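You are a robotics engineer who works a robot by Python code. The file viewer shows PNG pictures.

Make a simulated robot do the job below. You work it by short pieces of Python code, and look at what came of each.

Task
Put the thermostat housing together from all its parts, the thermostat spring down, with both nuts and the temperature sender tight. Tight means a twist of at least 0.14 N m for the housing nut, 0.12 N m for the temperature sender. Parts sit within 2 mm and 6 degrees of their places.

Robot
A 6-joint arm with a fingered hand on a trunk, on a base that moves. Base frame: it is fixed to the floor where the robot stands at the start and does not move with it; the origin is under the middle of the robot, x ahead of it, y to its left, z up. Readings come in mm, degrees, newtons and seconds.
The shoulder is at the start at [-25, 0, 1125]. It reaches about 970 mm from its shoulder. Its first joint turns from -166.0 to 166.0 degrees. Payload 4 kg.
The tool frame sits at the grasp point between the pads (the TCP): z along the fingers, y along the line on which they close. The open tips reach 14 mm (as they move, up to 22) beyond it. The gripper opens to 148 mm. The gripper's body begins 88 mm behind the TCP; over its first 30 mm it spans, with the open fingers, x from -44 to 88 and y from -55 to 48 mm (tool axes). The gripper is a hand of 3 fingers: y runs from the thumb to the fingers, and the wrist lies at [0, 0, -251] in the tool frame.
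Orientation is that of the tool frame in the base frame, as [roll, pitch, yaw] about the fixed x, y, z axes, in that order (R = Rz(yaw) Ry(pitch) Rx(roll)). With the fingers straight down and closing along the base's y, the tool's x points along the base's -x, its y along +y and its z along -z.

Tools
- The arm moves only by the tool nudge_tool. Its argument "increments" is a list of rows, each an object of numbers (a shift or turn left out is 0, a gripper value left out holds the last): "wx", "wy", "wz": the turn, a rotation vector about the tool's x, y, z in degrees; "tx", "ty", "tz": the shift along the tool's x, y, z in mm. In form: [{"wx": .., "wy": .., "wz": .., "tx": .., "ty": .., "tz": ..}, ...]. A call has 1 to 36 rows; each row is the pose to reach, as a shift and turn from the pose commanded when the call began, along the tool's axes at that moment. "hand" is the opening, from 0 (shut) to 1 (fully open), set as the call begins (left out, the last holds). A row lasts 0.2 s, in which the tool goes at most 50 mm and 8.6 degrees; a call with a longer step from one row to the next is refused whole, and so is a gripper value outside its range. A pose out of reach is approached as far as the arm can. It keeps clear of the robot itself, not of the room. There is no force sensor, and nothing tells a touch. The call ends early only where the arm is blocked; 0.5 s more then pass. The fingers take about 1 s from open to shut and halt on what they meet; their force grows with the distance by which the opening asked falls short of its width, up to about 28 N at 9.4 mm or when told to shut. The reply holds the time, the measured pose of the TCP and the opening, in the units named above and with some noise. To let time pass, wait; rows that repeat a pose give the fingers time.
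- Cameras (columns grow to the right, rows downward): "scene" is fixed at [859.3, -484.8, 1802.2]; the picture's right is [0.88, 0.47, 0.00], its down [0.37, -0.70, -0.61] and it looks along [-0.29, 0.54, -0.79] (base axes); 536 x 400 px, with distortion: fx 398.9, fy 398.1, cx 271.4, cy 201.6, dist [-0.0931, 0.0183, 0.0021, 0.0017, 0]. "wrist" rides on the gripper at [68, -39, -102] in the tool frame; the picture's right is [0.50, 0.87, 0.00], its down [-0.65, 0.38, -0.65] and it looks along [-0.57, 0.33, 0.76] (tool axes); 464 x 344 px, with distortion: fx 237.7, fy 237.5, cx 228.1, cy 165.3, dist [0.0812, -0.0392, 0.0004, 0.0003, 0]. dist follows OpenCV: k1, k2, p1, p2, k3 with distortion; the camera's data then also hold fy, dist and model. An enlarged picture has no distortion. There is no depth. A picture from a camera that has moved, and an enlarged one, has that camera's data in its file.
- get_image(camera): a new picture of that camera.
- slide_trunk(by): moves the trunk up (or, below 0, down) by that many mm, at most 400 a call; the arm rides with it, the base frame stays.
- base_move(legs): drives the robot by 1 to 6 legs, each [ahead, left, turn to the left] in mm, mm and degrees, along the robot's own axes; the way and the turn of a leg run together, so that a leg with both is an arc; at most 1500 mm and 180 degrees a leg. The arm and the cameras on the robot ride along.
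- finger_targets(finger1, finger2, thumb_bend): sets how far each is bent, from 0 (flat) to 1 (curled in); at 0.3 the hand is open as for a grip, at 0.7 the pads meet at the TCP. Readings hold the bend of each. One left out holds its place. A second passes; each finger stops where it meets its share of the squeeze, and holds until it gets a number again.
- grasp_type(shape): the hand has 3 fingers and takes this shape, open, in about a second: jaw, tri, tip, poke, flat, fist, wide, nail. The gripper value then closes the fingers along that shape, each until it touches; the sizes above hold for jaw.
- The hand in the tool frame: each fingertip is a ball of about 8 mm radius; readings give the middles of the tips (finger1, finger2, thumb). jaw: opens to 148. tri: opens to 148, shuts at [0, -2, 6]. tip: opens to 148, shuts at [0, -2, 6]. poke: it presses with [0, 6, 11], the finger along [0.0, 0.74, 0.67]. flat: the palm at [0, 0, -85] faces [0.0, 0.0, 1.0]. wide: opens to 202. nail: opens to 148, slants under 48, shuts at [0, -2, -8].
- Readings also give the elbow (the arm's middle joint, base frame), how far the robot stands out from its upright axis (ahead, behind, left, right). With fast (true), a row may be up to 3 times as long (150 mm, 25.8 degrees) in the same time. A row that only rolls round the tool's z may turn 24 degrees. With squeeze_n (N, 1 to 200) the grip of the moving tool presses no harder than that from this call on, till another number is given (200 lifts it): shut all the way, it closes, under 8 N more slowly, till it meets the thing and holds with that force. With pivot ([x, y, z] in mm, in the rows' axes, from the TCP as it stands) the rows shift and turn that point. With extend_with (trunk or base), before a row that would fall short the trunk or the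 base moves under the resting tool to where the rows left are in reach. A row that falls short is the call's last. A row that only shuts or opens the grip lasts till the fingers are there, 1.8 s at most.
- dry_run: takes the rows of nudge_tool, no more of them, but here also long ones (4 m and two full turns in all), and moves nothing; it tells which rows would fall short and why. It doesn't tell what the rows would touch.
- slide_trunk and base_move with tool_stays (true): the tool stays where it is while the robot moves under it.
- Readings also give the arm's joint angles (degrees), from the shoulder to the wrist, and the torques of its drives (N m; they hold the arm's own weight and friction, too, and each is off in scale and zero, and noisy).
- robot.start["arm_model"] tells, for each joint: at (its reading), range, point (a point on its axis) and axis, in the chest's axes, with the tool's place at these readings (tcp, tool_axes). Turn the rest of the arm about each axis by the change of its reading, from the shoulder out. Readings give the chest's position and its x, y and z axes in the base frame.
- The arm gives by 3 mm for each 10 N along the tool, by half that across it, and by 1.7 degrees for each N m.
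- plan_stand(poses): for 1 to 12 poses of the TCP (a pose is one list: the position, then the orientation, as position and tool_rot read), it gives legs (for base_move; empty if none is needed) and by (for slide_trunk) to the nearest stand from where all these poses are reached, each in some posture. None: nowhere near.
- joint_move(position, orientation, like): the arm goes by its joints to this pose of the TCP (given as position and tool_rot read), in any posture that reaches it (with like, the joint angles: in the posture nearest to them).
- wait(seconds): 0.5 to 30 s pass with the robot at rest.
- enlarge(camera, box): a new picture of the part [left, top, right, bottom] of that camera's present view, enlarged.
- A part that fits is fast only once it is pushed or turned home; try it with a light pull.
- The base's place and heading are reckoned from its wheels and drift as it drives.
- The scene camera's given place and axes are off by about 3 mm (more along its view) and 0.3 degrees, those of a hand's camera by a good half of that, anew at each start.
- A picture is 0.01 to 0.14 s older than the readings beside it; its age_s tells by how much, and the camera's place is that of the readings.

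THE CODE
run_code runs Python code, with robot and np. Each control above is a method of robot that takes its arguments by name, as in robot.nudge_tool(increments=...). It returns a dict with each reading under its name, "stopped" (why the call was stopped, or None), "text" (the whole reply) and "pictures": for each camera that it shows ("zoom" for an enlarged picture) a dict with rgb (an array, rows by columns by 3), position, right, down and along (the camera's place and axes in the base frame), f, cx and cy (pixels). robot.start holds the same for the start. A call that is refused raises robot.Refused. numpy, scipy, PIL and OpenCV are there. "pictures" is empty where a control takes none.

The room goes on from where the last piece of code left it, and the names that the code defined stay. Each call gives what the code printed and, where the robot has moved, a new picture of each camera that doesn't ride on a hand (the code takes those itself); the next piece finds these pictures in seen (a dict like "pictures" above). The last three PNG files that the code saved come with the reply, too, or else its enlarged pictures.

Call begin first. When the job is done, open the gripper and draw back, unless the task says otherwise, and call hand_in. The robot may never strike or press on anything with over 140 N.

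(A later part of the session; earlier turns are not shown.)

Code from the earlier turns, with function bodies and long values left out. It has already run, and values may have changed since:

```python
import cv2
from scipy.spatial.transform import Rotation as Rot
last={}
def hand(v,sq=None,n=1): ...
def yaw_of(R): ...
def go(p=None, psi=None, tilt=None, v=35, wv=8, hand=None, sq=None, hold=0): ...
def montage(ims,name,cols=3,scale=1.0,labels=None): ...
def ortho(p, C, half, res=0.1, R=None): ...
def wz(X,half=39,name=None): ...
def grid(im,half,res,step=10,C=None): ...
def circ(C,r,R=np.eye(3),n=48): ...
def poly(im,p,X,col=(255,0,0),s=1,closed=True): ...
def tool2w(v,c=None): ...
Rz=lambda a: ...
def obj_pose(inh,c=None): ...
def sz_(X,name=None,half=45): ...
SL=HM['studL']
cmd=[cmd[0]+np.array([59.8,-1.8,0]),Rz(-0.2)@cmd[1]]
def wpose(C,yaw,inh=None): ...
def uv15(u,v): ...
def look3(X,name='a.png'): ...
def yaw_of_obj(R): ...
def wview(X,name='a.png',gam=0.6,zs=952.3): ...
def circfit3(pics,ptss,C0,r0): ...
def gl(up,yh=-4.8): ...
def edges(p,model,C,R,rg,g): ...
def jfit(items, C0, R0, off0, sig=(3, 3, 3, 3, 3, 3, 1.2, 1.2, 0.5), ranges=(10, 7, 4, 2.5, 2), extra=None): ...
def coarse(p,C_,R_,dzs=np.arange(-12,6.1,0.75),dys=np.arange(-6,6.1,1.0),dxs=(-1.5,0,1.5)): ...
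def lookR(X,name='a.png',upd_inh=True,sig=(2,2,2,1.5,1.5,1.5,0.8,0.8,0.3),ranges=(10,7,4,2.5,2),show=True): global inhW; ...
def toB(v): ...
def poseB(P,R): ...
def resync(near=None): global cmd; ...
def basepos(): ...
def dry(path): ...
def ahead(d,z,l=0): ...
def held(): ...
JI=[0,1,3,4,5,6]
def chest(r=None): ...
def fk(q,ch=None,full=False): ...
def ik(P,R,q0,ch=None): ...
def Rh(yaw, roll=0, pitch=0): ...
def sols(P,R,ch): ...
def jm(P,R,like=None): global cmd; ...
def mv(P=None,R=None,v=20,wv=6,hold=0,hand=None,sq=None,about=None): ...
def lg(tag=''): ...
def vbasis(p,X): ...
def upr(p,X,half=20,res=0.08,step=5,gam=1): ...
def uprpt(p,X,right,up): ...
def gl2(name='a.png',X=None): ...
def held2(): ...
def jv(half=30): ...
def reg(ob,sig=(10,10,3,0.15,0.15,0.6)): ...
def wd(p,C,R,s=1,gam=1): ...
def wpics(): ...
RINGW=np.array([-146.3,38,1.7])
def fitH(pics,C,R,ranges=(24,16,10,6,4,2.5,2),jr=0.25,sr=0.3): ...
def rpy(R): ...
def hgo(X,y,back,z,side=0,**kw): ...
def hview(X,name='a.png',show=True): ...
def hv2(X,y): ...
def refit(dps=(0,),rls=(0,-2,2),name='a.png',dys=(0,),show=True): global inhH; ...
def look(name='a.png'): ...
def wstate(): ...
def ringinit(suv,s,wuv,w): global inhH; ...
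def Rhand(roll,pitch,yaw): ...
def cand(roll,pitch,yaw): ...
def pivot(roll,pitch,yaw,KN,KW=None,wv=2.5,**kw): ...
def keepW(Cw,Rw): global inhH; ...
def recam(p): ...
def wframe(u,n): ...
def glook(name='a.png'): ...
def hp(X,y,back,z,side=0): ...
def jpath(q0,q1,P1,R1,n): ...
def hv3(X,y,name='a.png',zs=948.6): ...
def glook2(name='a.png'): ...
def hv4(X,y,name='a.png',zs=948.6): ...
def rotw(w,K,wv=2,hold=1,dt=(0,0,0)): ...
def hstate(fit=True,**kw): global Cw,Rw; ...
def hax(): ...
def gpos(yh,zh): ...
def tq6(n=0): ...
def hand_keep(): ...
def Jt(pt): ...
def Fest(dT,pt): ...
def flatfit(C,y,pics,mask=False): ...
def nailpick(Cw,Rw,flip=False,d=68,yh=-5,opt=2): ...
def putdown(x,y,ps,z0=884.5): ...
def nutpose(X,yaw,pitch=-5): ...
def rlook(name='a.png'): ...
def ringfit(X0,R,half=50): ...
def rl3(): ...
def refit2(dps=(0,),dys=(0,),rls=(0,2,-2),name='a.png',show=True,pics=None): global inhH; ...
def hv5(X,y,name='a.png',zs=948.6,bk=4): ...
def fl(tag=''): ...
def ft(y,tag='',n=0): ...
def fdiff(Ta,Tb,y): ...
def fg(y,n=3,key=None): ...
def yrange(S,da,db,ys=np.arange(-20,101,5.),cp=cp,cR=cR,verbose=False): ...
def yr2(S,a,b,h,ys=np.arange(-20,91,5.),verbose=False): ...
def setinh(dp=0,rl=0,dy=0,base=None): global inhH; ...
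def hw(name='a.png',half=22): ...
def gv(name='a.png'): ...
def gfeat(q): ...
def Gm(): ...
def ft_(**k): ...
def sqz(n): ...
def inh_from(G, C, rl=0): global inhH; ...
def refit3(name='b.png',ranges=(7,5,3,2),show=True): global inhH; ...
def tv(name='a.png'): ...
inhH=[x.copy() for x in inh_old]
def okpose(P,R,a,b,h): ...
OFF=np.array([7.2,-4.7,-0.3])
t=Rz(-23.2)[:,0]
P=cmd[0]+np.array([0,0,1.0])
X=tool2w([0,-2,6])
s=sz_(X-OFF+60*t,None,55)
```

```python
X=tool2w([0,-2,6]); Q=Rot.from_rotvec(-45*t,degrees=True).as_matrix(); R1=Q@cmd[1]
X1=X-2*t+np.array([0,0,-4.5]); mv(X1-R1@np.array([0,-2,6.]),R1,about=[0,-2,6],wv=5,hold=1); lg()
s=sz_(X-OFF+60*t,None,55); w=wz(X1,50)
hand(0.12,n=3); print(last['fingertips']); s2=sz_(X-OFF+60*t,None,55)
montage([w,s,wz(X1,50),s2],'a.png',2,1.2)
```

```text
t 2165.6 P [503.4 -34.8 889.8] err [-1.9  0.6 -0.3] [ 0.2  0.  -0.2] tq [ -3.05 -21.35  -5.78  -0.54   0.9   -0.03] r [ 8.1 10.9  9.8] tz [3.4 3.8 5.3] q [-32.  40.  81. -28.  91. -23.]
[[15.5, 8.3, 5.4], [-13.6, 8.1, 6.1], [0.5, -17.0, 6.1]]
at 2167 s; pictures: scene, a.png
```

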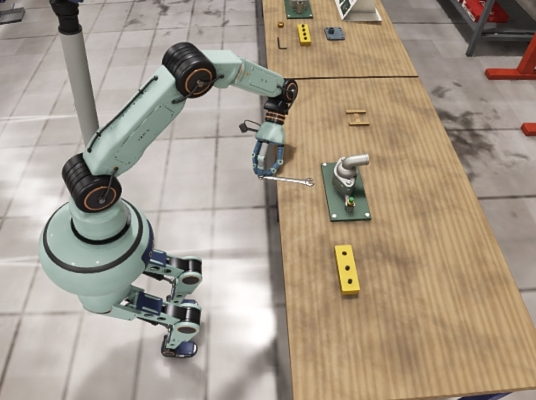

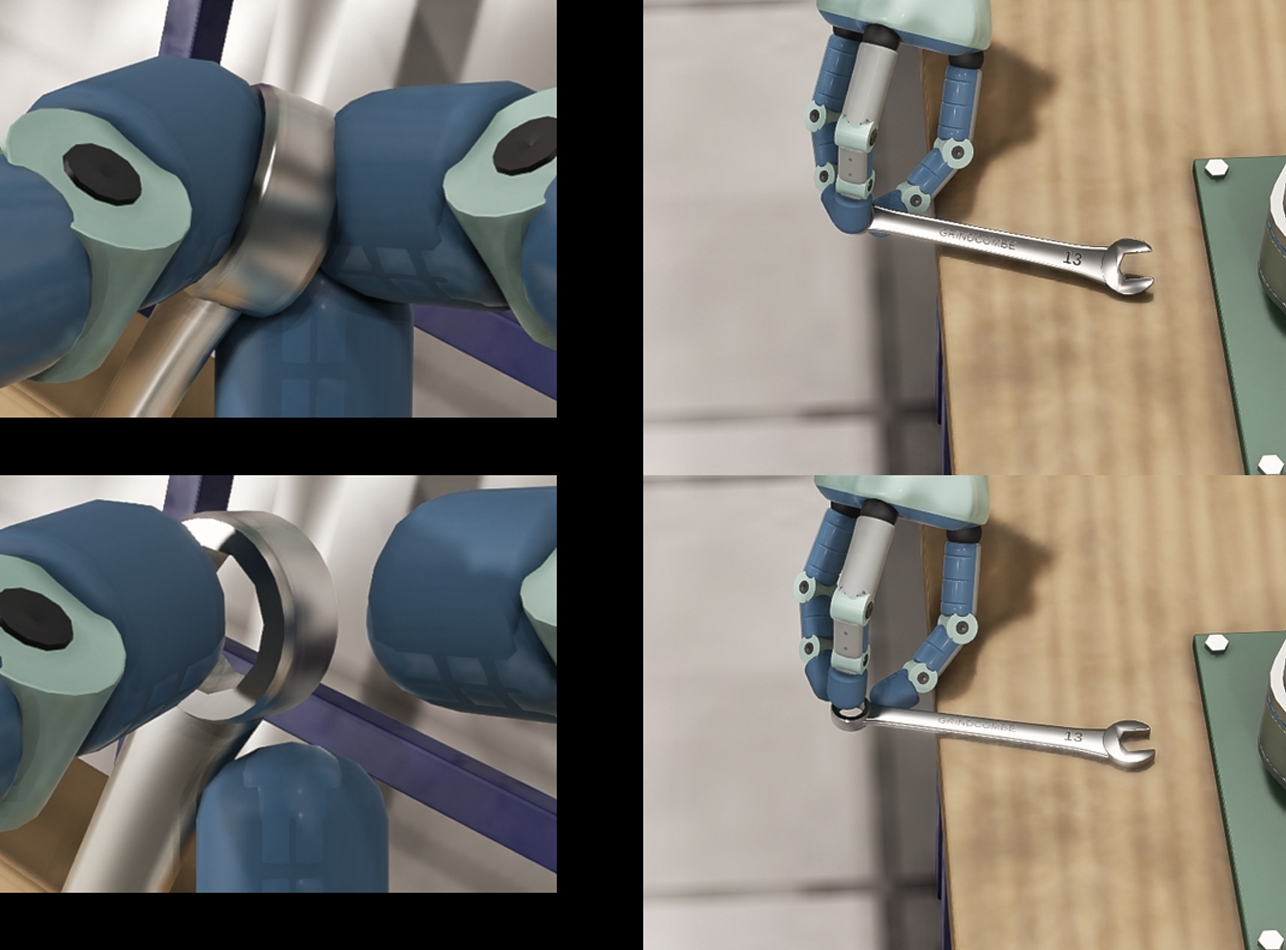

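```python
mv(cmd[0]-15*cmd[1][:,2],v=4); mv(cmd[0]-45*cmd[1][:,2],v=12); lg()
X=np.array([575,-65,885.]); s=sz_(X,None,55); montage([grid(ortho(s,X,100,0.25,np.eye(3)),100,0.25,10)],'a.png',1)
Cw,Rw=flatfit([637,-88],-5,[s]); print('ring',Cw+Rw@RINGW); montage([wd(s,Cw,Rw)],'b.png',1,1.5)
```

```text
t 2169.5 P [520.1   4.2 932.3] err [-2.   0.6  0.7] [ 0.3 -0.  -0.1] tq [ -3.21 -21.76  -6.03  -0.54   0.77  -0.04] r [17.6 16.8 17. ] tz [5.4 6.2 6.1] q [-34.  42.  69. -27. 100. -25.]
[638.93 -77.73 885.16] [-0.    0.65  3.18] (149, 0.26)
ring [490.77 -47.91 888.53]
at 2170 s; pictures: scene, a.png, b.png
```

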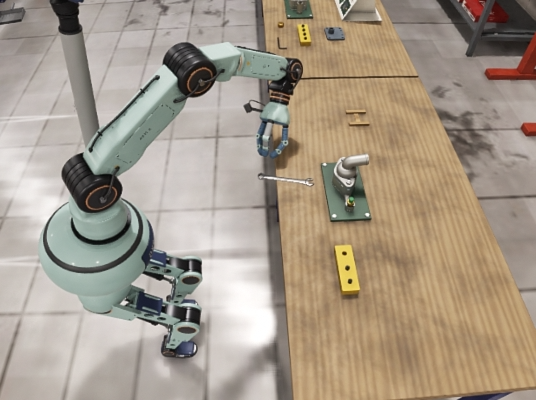

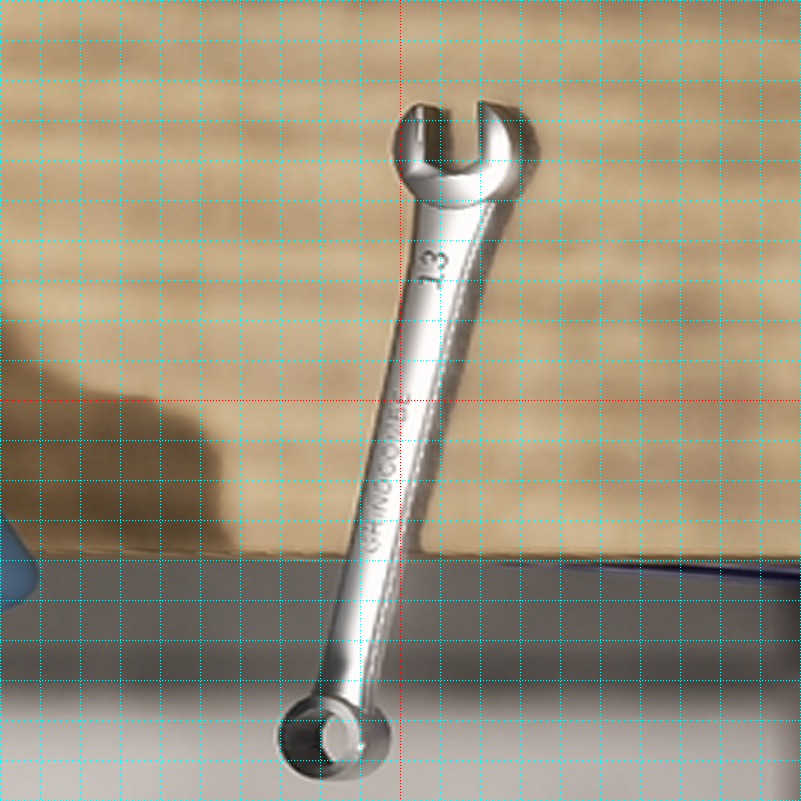

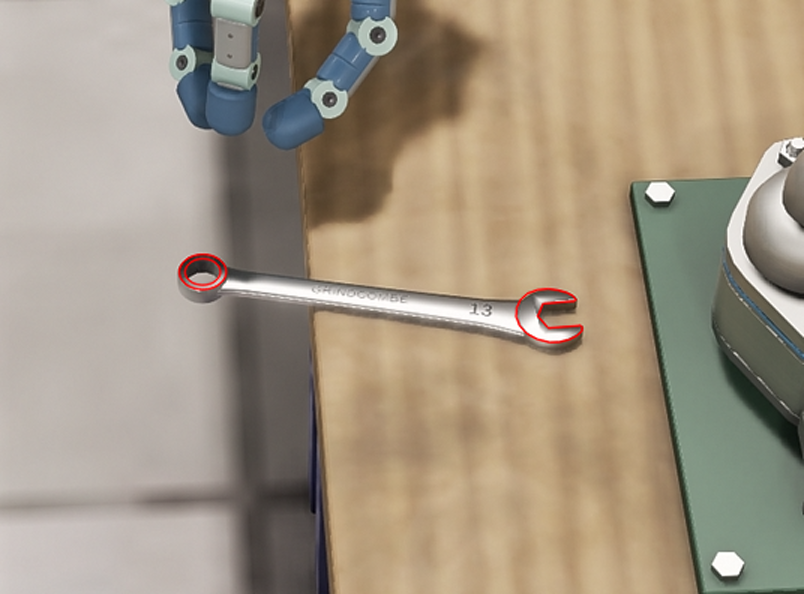

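```python
Gt=np.array([491,-45.2,885.8])+OFF; Rp=Rh(-12); Pp=Gt-Rp@np.array([0,-7.5,5.5]); print(Pp)
q=np.array(last['joint angles']); R0=cmd[1]; w=Rot.from_matrix(Rp@R0.T).as_rotvec(degrees=True); P0=cmd[0].copy(); P1=Pp-32*Rp[:,2]+np.array([0,0,50]); print(w,P1)
for k in range(0,11,2):
    Rk=Rot.from_rotvec(w*k/10,degrees=True).as_matrix()@R0; q,e=ik(P0+(P1-P0)*k/10,Rk,q); print(k,q[JI].round(0),round(e,1))
for P in (Pp-32*Rp[:,2],Pp): q,e=ik(P,Rp,q); print(q[JI].round(0),round(e,1))
```

```text
[492.82 -48.76 878.  ]
[-45.38 -23.52  95.36] [461.52 -42.1  928.  ]
0 [-34.  43.  68. -27. 101. -26.] 0.0
2 [-41.  38.  85. -43.  93. -24.] 0.0
4 [-47.  34. 102. -60.  87. -19.] 0.0
6 [-51.  33. 118. -78.  85. -10.] 0.0
8 [-53.  34. 134. -97.  90.   1.] 0.0
10 [ -48.   40.  148. -118.  104.    9.] 0.0
[ -46.   50.  144. -118.  107.   15.] 0.0
[ -41.   49.  141. -125.  106.   11.] 0.0
at 2170 s; pictures: none, as the robot has not moved
```

```python
hand(0.38,n=2); P1=Pp+np.array([0,48,35]); mv(P1,Rp,v=15,wv=7); lg(); mv(Pp+np.array([0,48,0]),v=12); lg()
def rg(name='a.png'):
    X=tool2w([0,-4,6]); w=wz(X,70); s=sz_(X-OFF,None,33)
    a=w['rgb'].copy(); poly(a,w,circ(Gt,10.4),(255,0,0)); b=s['rgb'].copy(); poly(b,s,circ(tool2w([0,-7.5,5.5])-OFF,10.4),(255,0,0))
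    montage([upr(dict(w,rgb=a),X,36,0.12,step=0),cv2.resize(b,None,fx=1.5,fy=1.5)],name,2)
mv(Pp+np.array([0,12,0]),v=8,hold=1); lg(); rg()
```

```text
t 2174.1 P [492.8  -0.8 913. ] err [-1.2  0.7 -1.6] [-0.2  0.   0.1] tq [ -2.98 -16.01  -0.95  -0.09   1.17  -0.05] r [36.5 35.7 35.5] tz [5.9 5.6 5.8] q [ -48.   43.  139. -119.  101.    3.]
 t 2175.2 P [492.8  -0.8 878. ] err [-1.  -0.2 -3.2] [-0.2 -0.1  0. ] tq [ -3.74 -17.22  -0.07  -0.01   1.03  -0.06] r [36.5 35.7 35.5] tz [5.9 5.6 5.8] q [ -48.   49.  136. -119.  103.    6.]
 t 2176.6 P [492.8 -36.8 878. ] err [-0.8 -1.1  0.9] [-0.2  0.  -0. ] tq [ -2.96 -16.2    0.4   -0.08   1.14  -0.08] r [36.5 35.7 35.5] tz [5.9 5.6 5.8] q [ -43.   49.  140. -123.  105.   10.]
at 2177 s; pictures: scene, a.png
```

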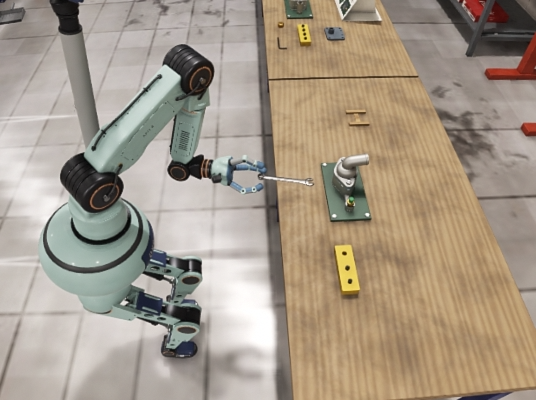

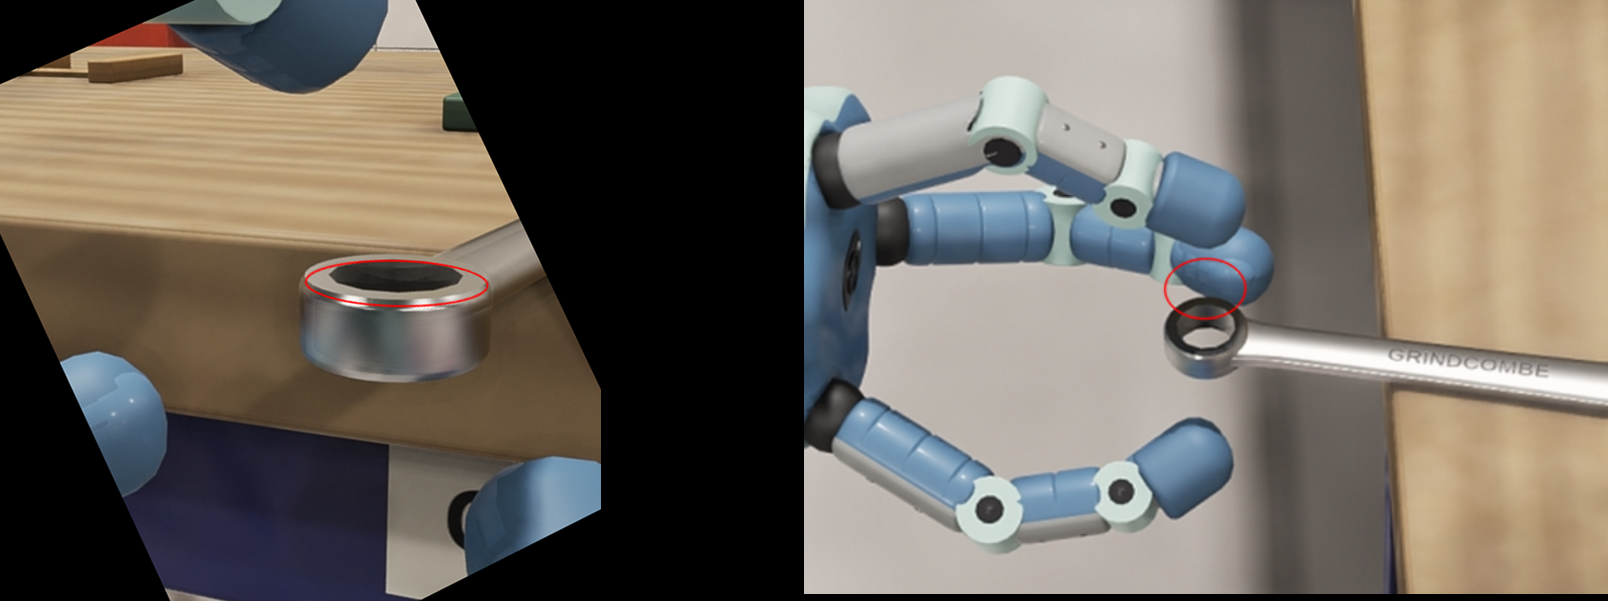

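```python
mv(Pp+np.array([0,0,0.3]),v=5,hold=1); hand(0.15,n=3); lg(); rg()
```

```text
t 2179.1 P [492.8 -48.8 878.3] err [-1.3 -0.5 -2.1] [-0.2  0.  -0. ] tq [ -2.99 -16.38   0.29   0.02   1.11  -0.08] r [17.9 17.8 18.3] tz [5.  6.4 6.6] q [ -41.   49.  141. -124.  106.   11.]
at 2179 s; pictures: scene, a.png
```

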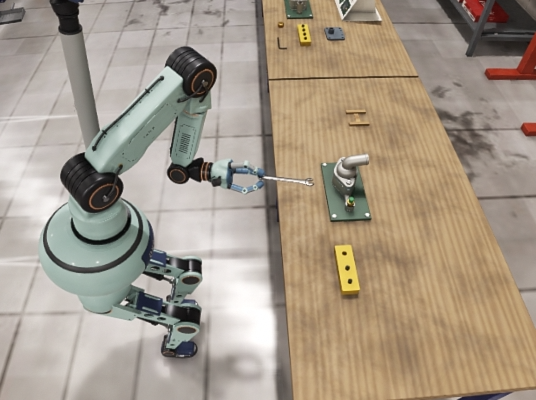

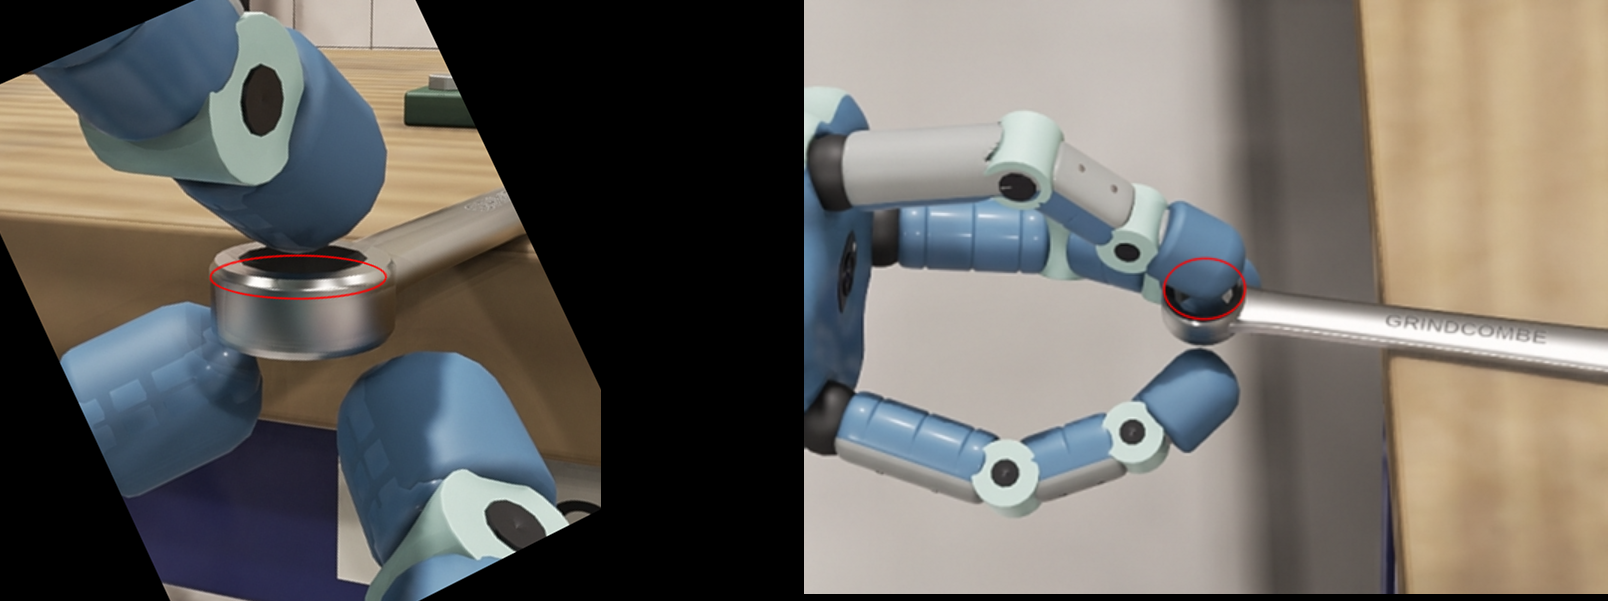

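```python
mv(cmd[0]+np.array([0,-0.4,1.0]),v=2); hand(0.01,sq=7,n=5); print(last['bend'],last['fingertips']); sqz(13); hand_keep(); print(last['bend'],last['fingertips'])
Cw2=Cw+OFF; Rw2=Rz(2.5)@Rot.from_euler('y',-0.3,degrees=True).as_matrix(); keepW(Cw2,Rw2); print(inhH[0], inhH[0]+inhH[1]@RINGW)
mv(cmd[0]+np.array([0,0,12]),v=4,hold=1); lg(); gv('b.png'); hw('a.png',half=26);
```

```text
[0.7, 0.68, 0.68] [[7.2, 5.2, 3.9], [-10.2, 7.1, 4.8], [-0.5, -9.9, 6.2]]
[0.71, 0.7, 0.69] [[7.2, 5.2, 3.9], [-9.7, 3.3, 3.6], [-0.2, -7.6, 4.8]]
[  0.67  -5.56 156.88] [ 0.51 -6.5   5.72]
 t 2183.1 P [492.8 -49.2 891.3] err [-2.3 -2.4 -0.7] [-0.2  0.1 -0. ] tq [ -3.26 -16.33   0.27   0.1    1.25  -0.1 ] r [9.  8.7 7.6] tz [3.8 4.4 4.8] q [ -41.   46.  143. -124.  106.   10.]
[0.7, 0.7, 0.69] [[7.5, 4.9, 3.8], [-7.6, 4.2, 4.4], [-0.2, -7.6, 4.8]] 7.5
at 2183 s; pictures: scene, b.png, a.png
```

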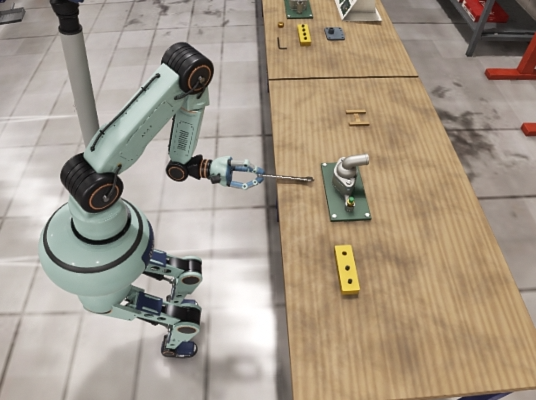

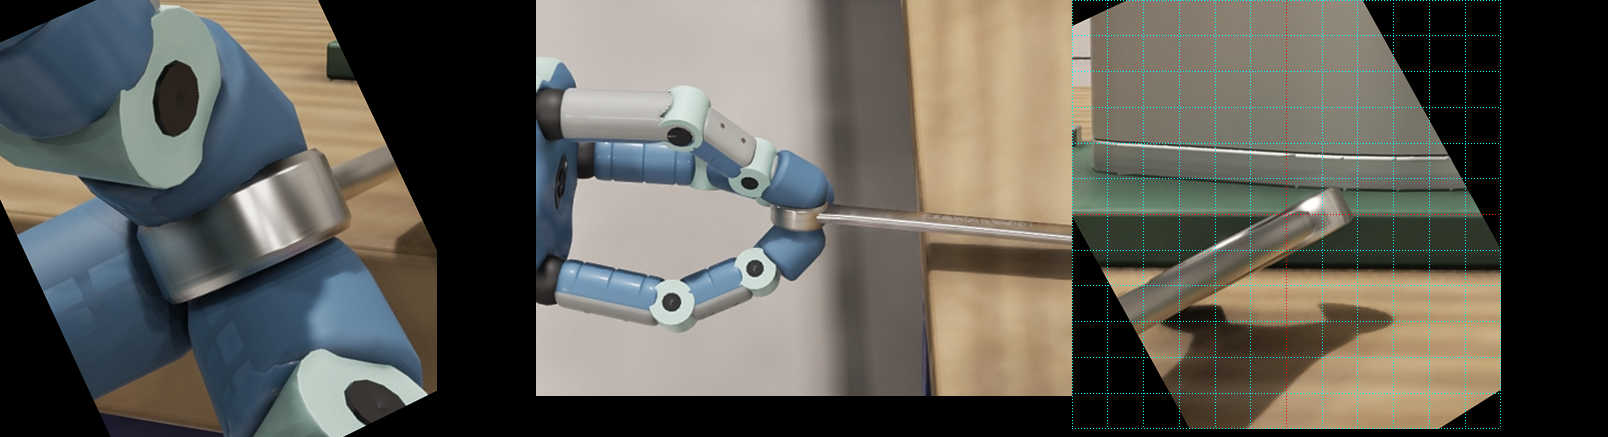

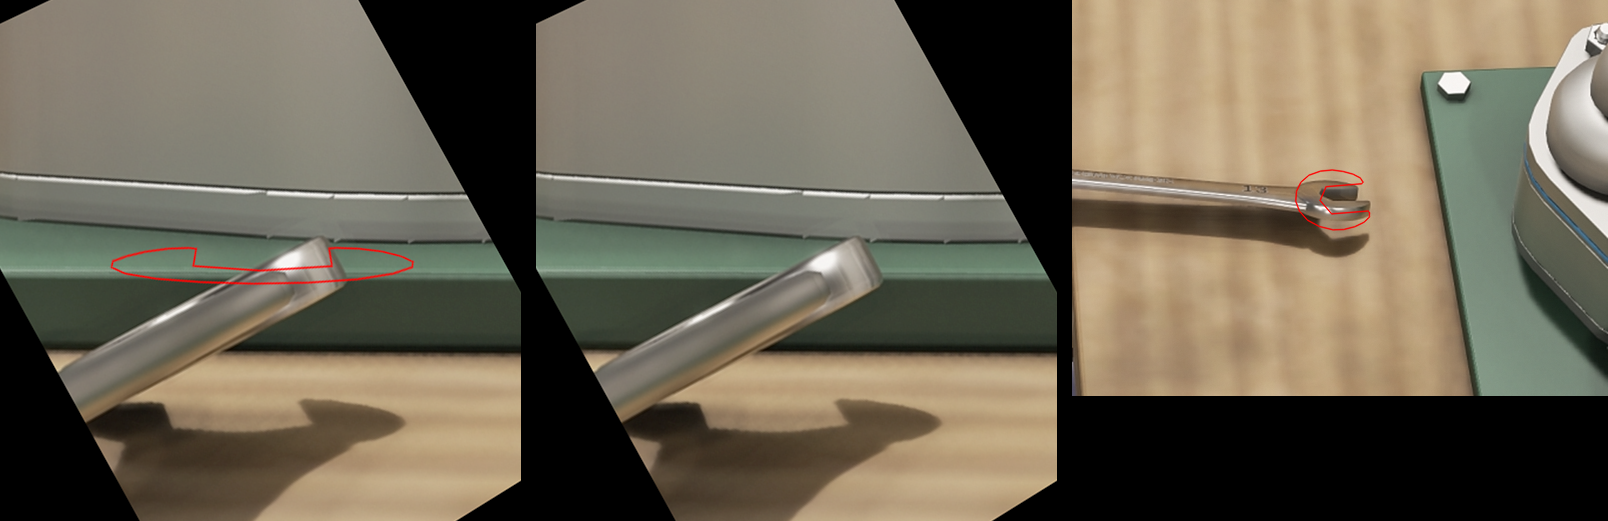

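```python
setinh(2.0,-27,1.0); C,R=obj_pose(inhH); print(C)
P,R1=wpose(np.r_[C[:2],908],yaw_of(R),inhH); mv(P,R1,about=inhH[0],v=5,wv=5,hold=1); lg(); gv('b.png'); hw('a.png',half=26);
```

```text
[  0.1  -0.  156.7] [-25.74   8.37   1.53]
[646.11 -81.87 891.31]
 t 2185.0 P [494.3 -43.1 904. ] err [-1.8 -0.   0.4] [ 0.1  0.1 -0. ] tq [ -2.88 -16.42   0.05   0.     1.4   -0.13] r [8.5 7.6 7.6] tz [3.9 3.6 4.8] q [ -43.   45.  141. -121.  104.   35.]
[0.7, 0.71, 0.69] [[7.8, 3.3, 3.9], [-6.9, 3.3, 3.6], [-0.2, -7.6, 4.8]] 7.5
at 2185 s; pictures: scene, b.png, a.png
```

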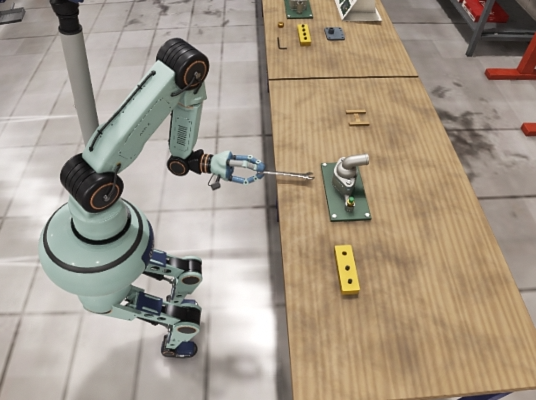

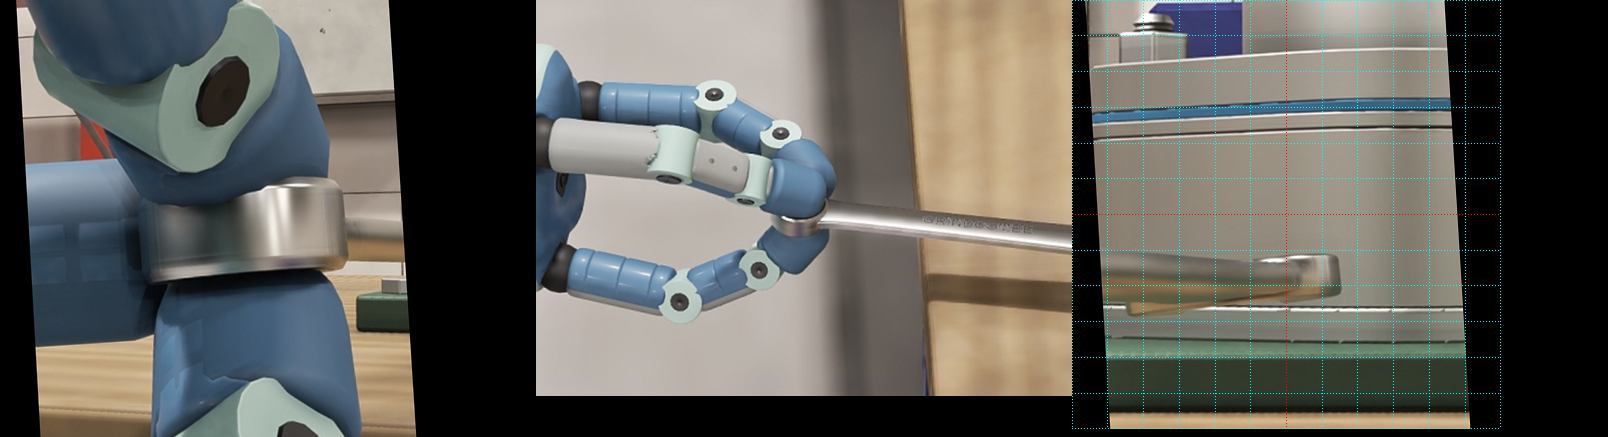

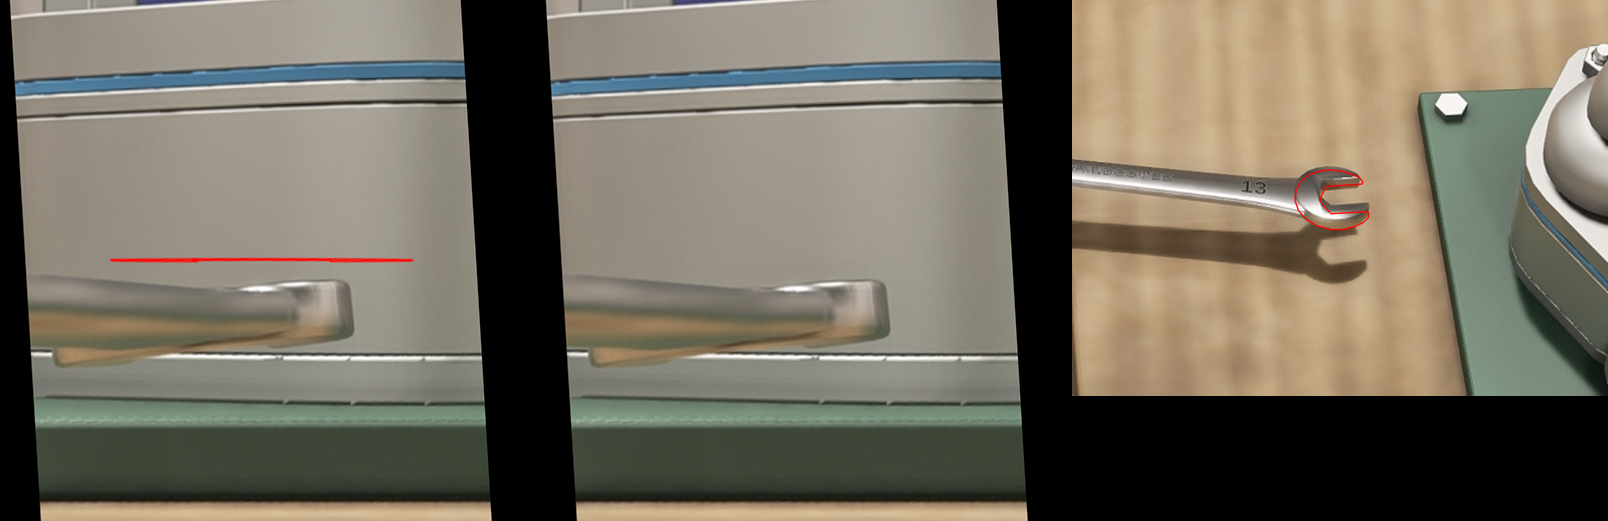

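```python
setinh(1.3,-5.3,2.15); C,R=obj_pose(inhH)
P,R1=wpose(np.r_[C[:2]+[5,15],955],yaw_of(R),inhH); mv(P,R1,about=inhH[0],v=10,wv=3); lg()
for y,bk in ((7,45),(7,2),(-20,2),(-45,2),(-50,2),(15,30)):
    P,R=hp(SL,y,bk,948); print(y,bk,okpose(P,R,*basepos()))
hgo(SL,7,40,953,v=10,wv=3); lg(); gv('b.png'); hw('a.png',half=26);
```

```text
[ -3.    5.7 156.3] [-4.75  2.68  3.57]
 t 2186.4 P [499.4 -27.7 951.2] err [-2.1 -1.1 -1.2] [-0.2  0.1  0.1] tq [ -2.57 -15.09  -1.13  -0.22   1.45  -0.07] r [8.5 7.6 7.6] tz [3.9 3.6 4.8] q [ -46.   37.  142. -119.  102.   33.]
7 45 (np.True_, array([ -36.,   37.,  138., -133.,   99.,   31.]))
7 2 (np.True_, array([ -33.,   37.,  132., -136.,   95.,   27.]))
-20 2 (np.True_, array([ -44.,   48.,   98., -101.,   95.,    5.]))
-45 2 (np.True_, array([-43.,  73.,  38., -90., 109., -28.]))
-50 2 (np.False_, array([-43.,  85.,  12., -94., 111., -43.]))
15 30 (np.True_, array([ -26.,   36.,  142., -150.,  101.,   32.]))
 t 2188.0 P [551.2 -32.8 948.9] err [-0.3 -0.6 -2.1] [-0.2  0.2 -0.2] tq [ -2.87 -17.04  -1.47  -0.29   1.3   -0.12] r [8.5 7.6 7.6] tz [3.9 3.6 4.8] q [ -37.   36.  138. -132.   99.   30.]
[0.7, 0.71, 0.69] [[7.8, 3.3, 3.9], [-6.9, 3.3, 3.6], [-0.2, -7.6, 4.8]] 7.5
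at 2188 s; pictures: scene, b.png, a.png
```

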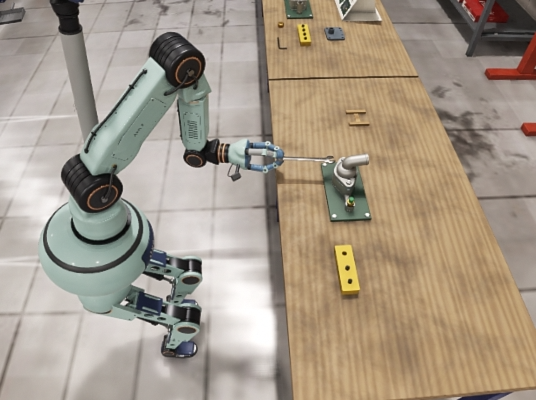

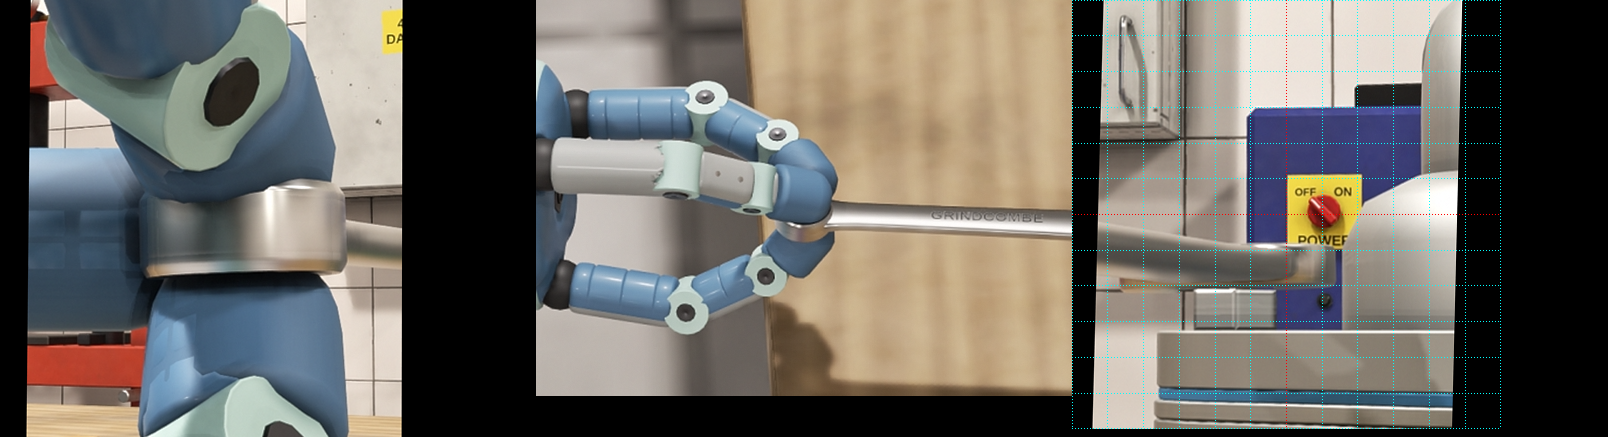

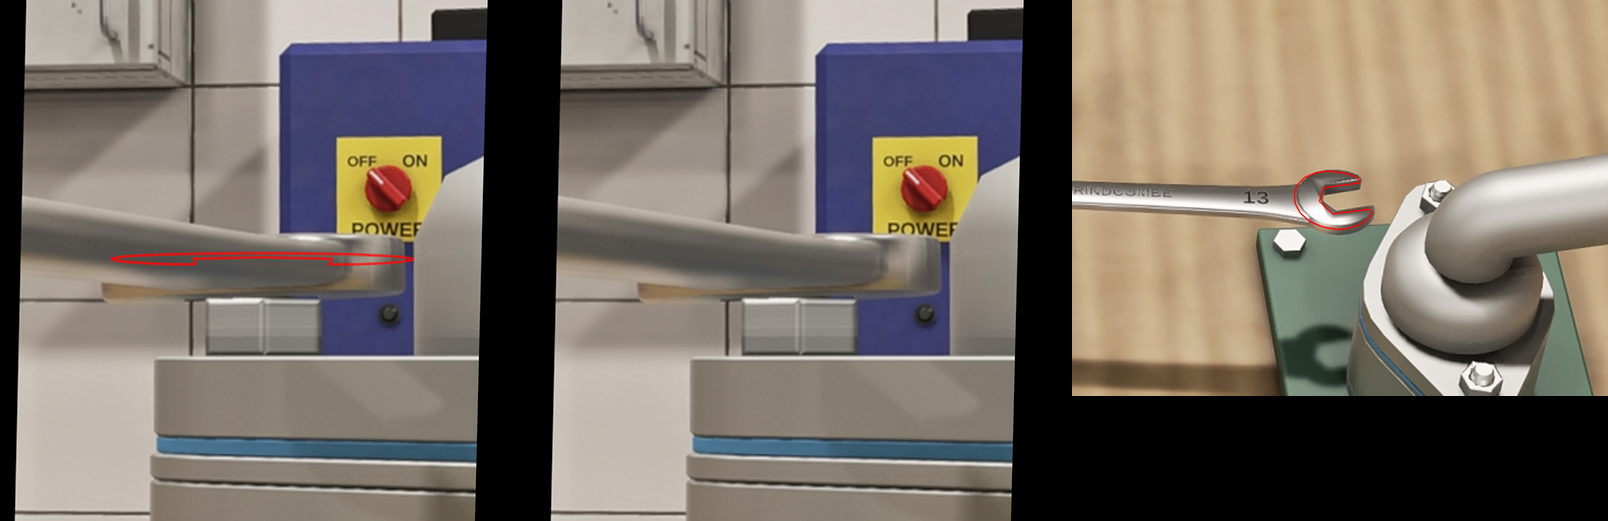

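```python
setinh(-0.7,-1.7,0.27); hgo(SL,7,20,950,v=5,wv=1.5); lg(); Tref=tq6(2); Gref=Gm(); p,s=hv5(SL,7,bk=6); print(p['position'])
```

```text
[ -4.5   4.5 156.4] [-1.82 -0.24  7.27]
 t 2189.3 P [571.  -30.1 946.1] err [-1.8 -0.8 -0.9] [-0.3 -0.1  0.1] tq [ -2.67 -17.    -2.14  -0.33   1.36  -0.08] r [8.5 8.5 7.6] tz [3.9 3.7 4.8] q [ -36.   36.  135. -134.   96.   29.]
[455.81 -86.1  937.91]
at 2190 s; pictures: scene, a.png
```

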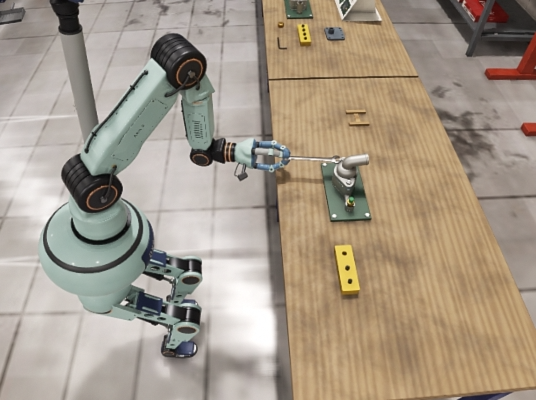

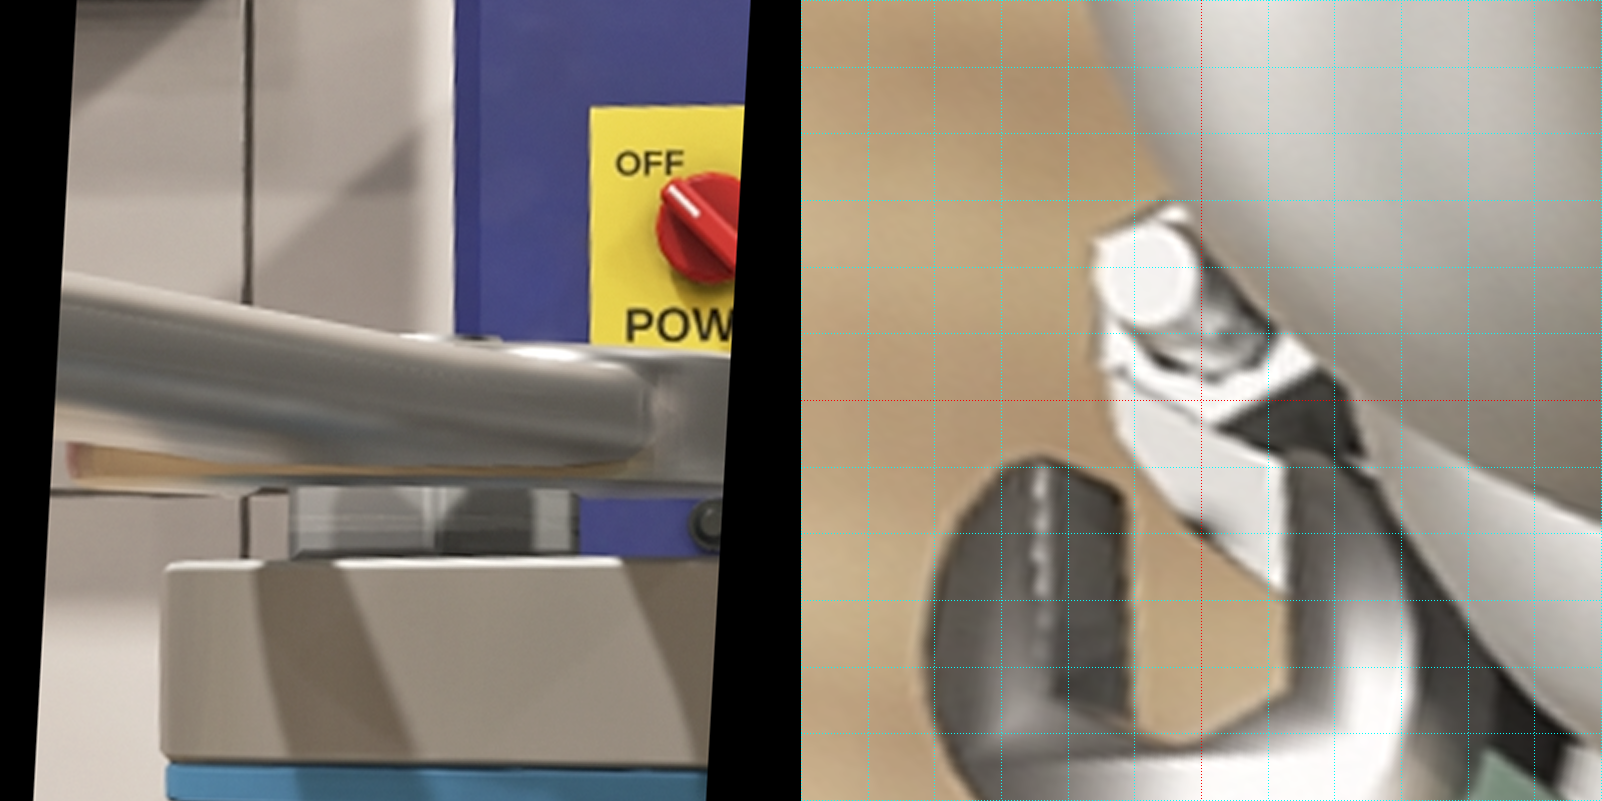

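```python
hgo(SL,6.5,19,947.3,side=-0.45,v=2); hgo(SL,6.5,15,947.3,side=-0.45,v=2); fg(6.5,0,'x'); p,s=hv5(SL,6.5,bk=6)
```

```text
y 6.5 Ftan 0.07 Fax 0.35 Fz 0.32 dT [-0.11  0.64 -0.31  0.01 -0.08 -0.01] r [8.3 6.2 6.4] err [ 0.  -0.  -0.4]
at 2192 s; pictures: scene, a.png
```

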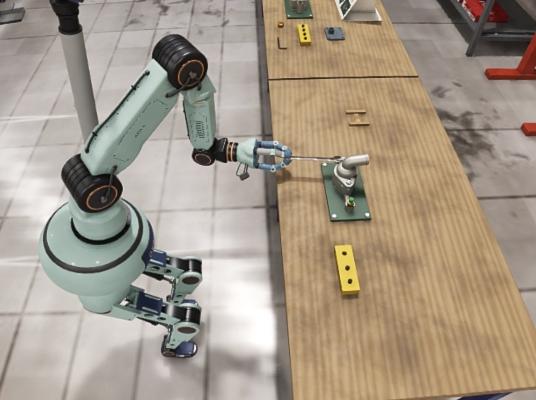

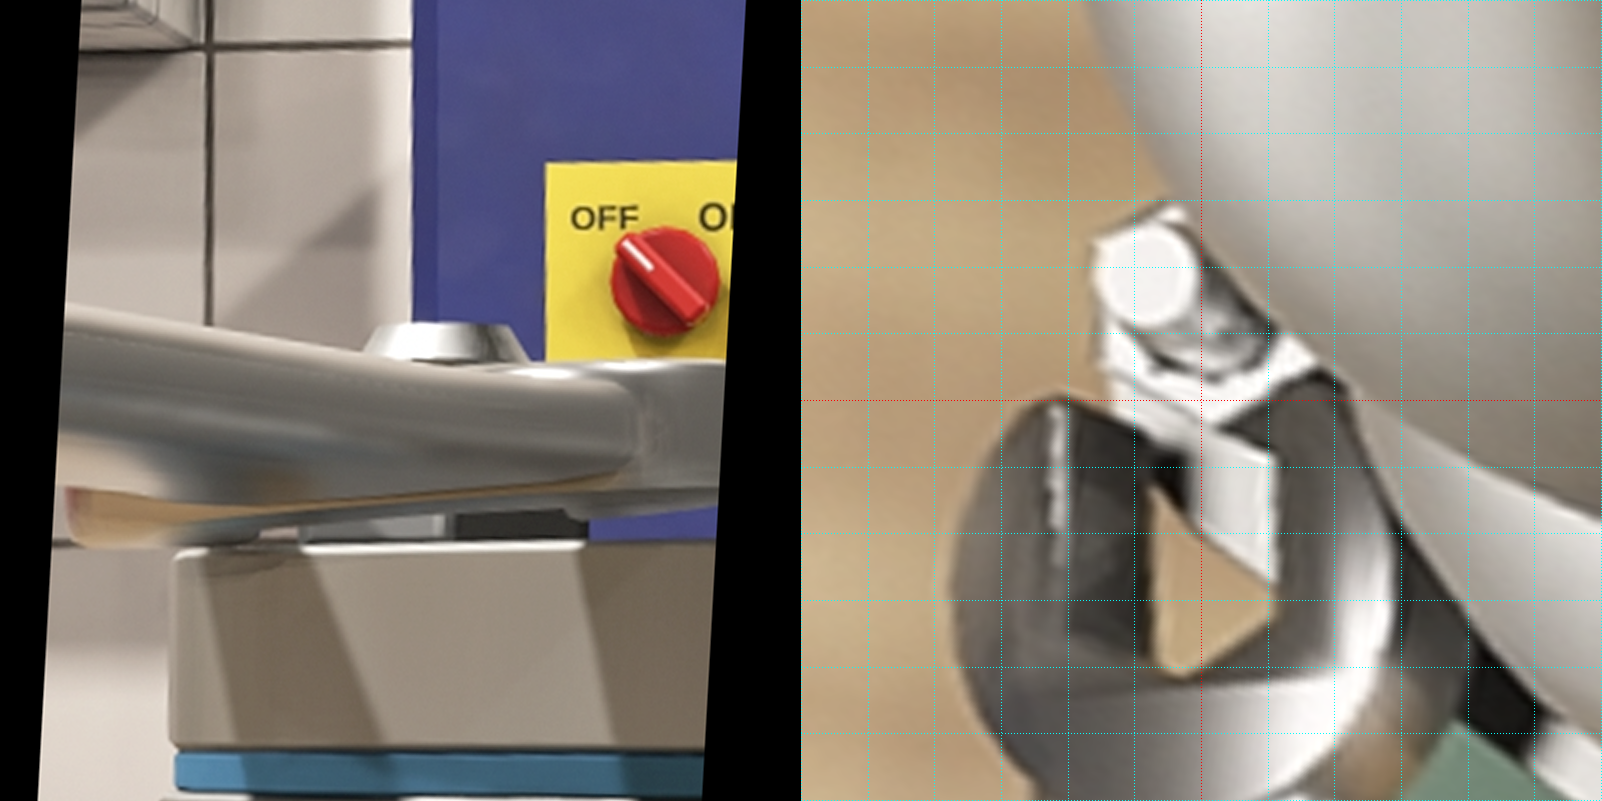

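```python
ft_(finger2=0.68); fg(6.5,0,'x'); gv('b.png'); p,s=hv5(SL,6.5,bk=6)
```

```text
{'finger2': 0.68} [0.71, 0.68, 0.7] [[6.2, 5.4, 4.6], [-12.2, 3.3, 5.2], [-0.9, -3.8, 2.9]]
y 6.5 Ftan 0.22 Fax 0.32 Fz 0.60 dT [-0.02 -0.06  0.09 -0.05 -0.18 -0.02] r [ 8.2 12.6  3.9] err [-0.   0.  -0.5]
[0.71, 0.68, 0.7] [[6.2, 5.4, 4.6], [-12.2, 3.3, 5.2], [-0.9, -3.8, 2.9]] 0.0
at 2193 s; pictures: scene, b.png, a.png
```

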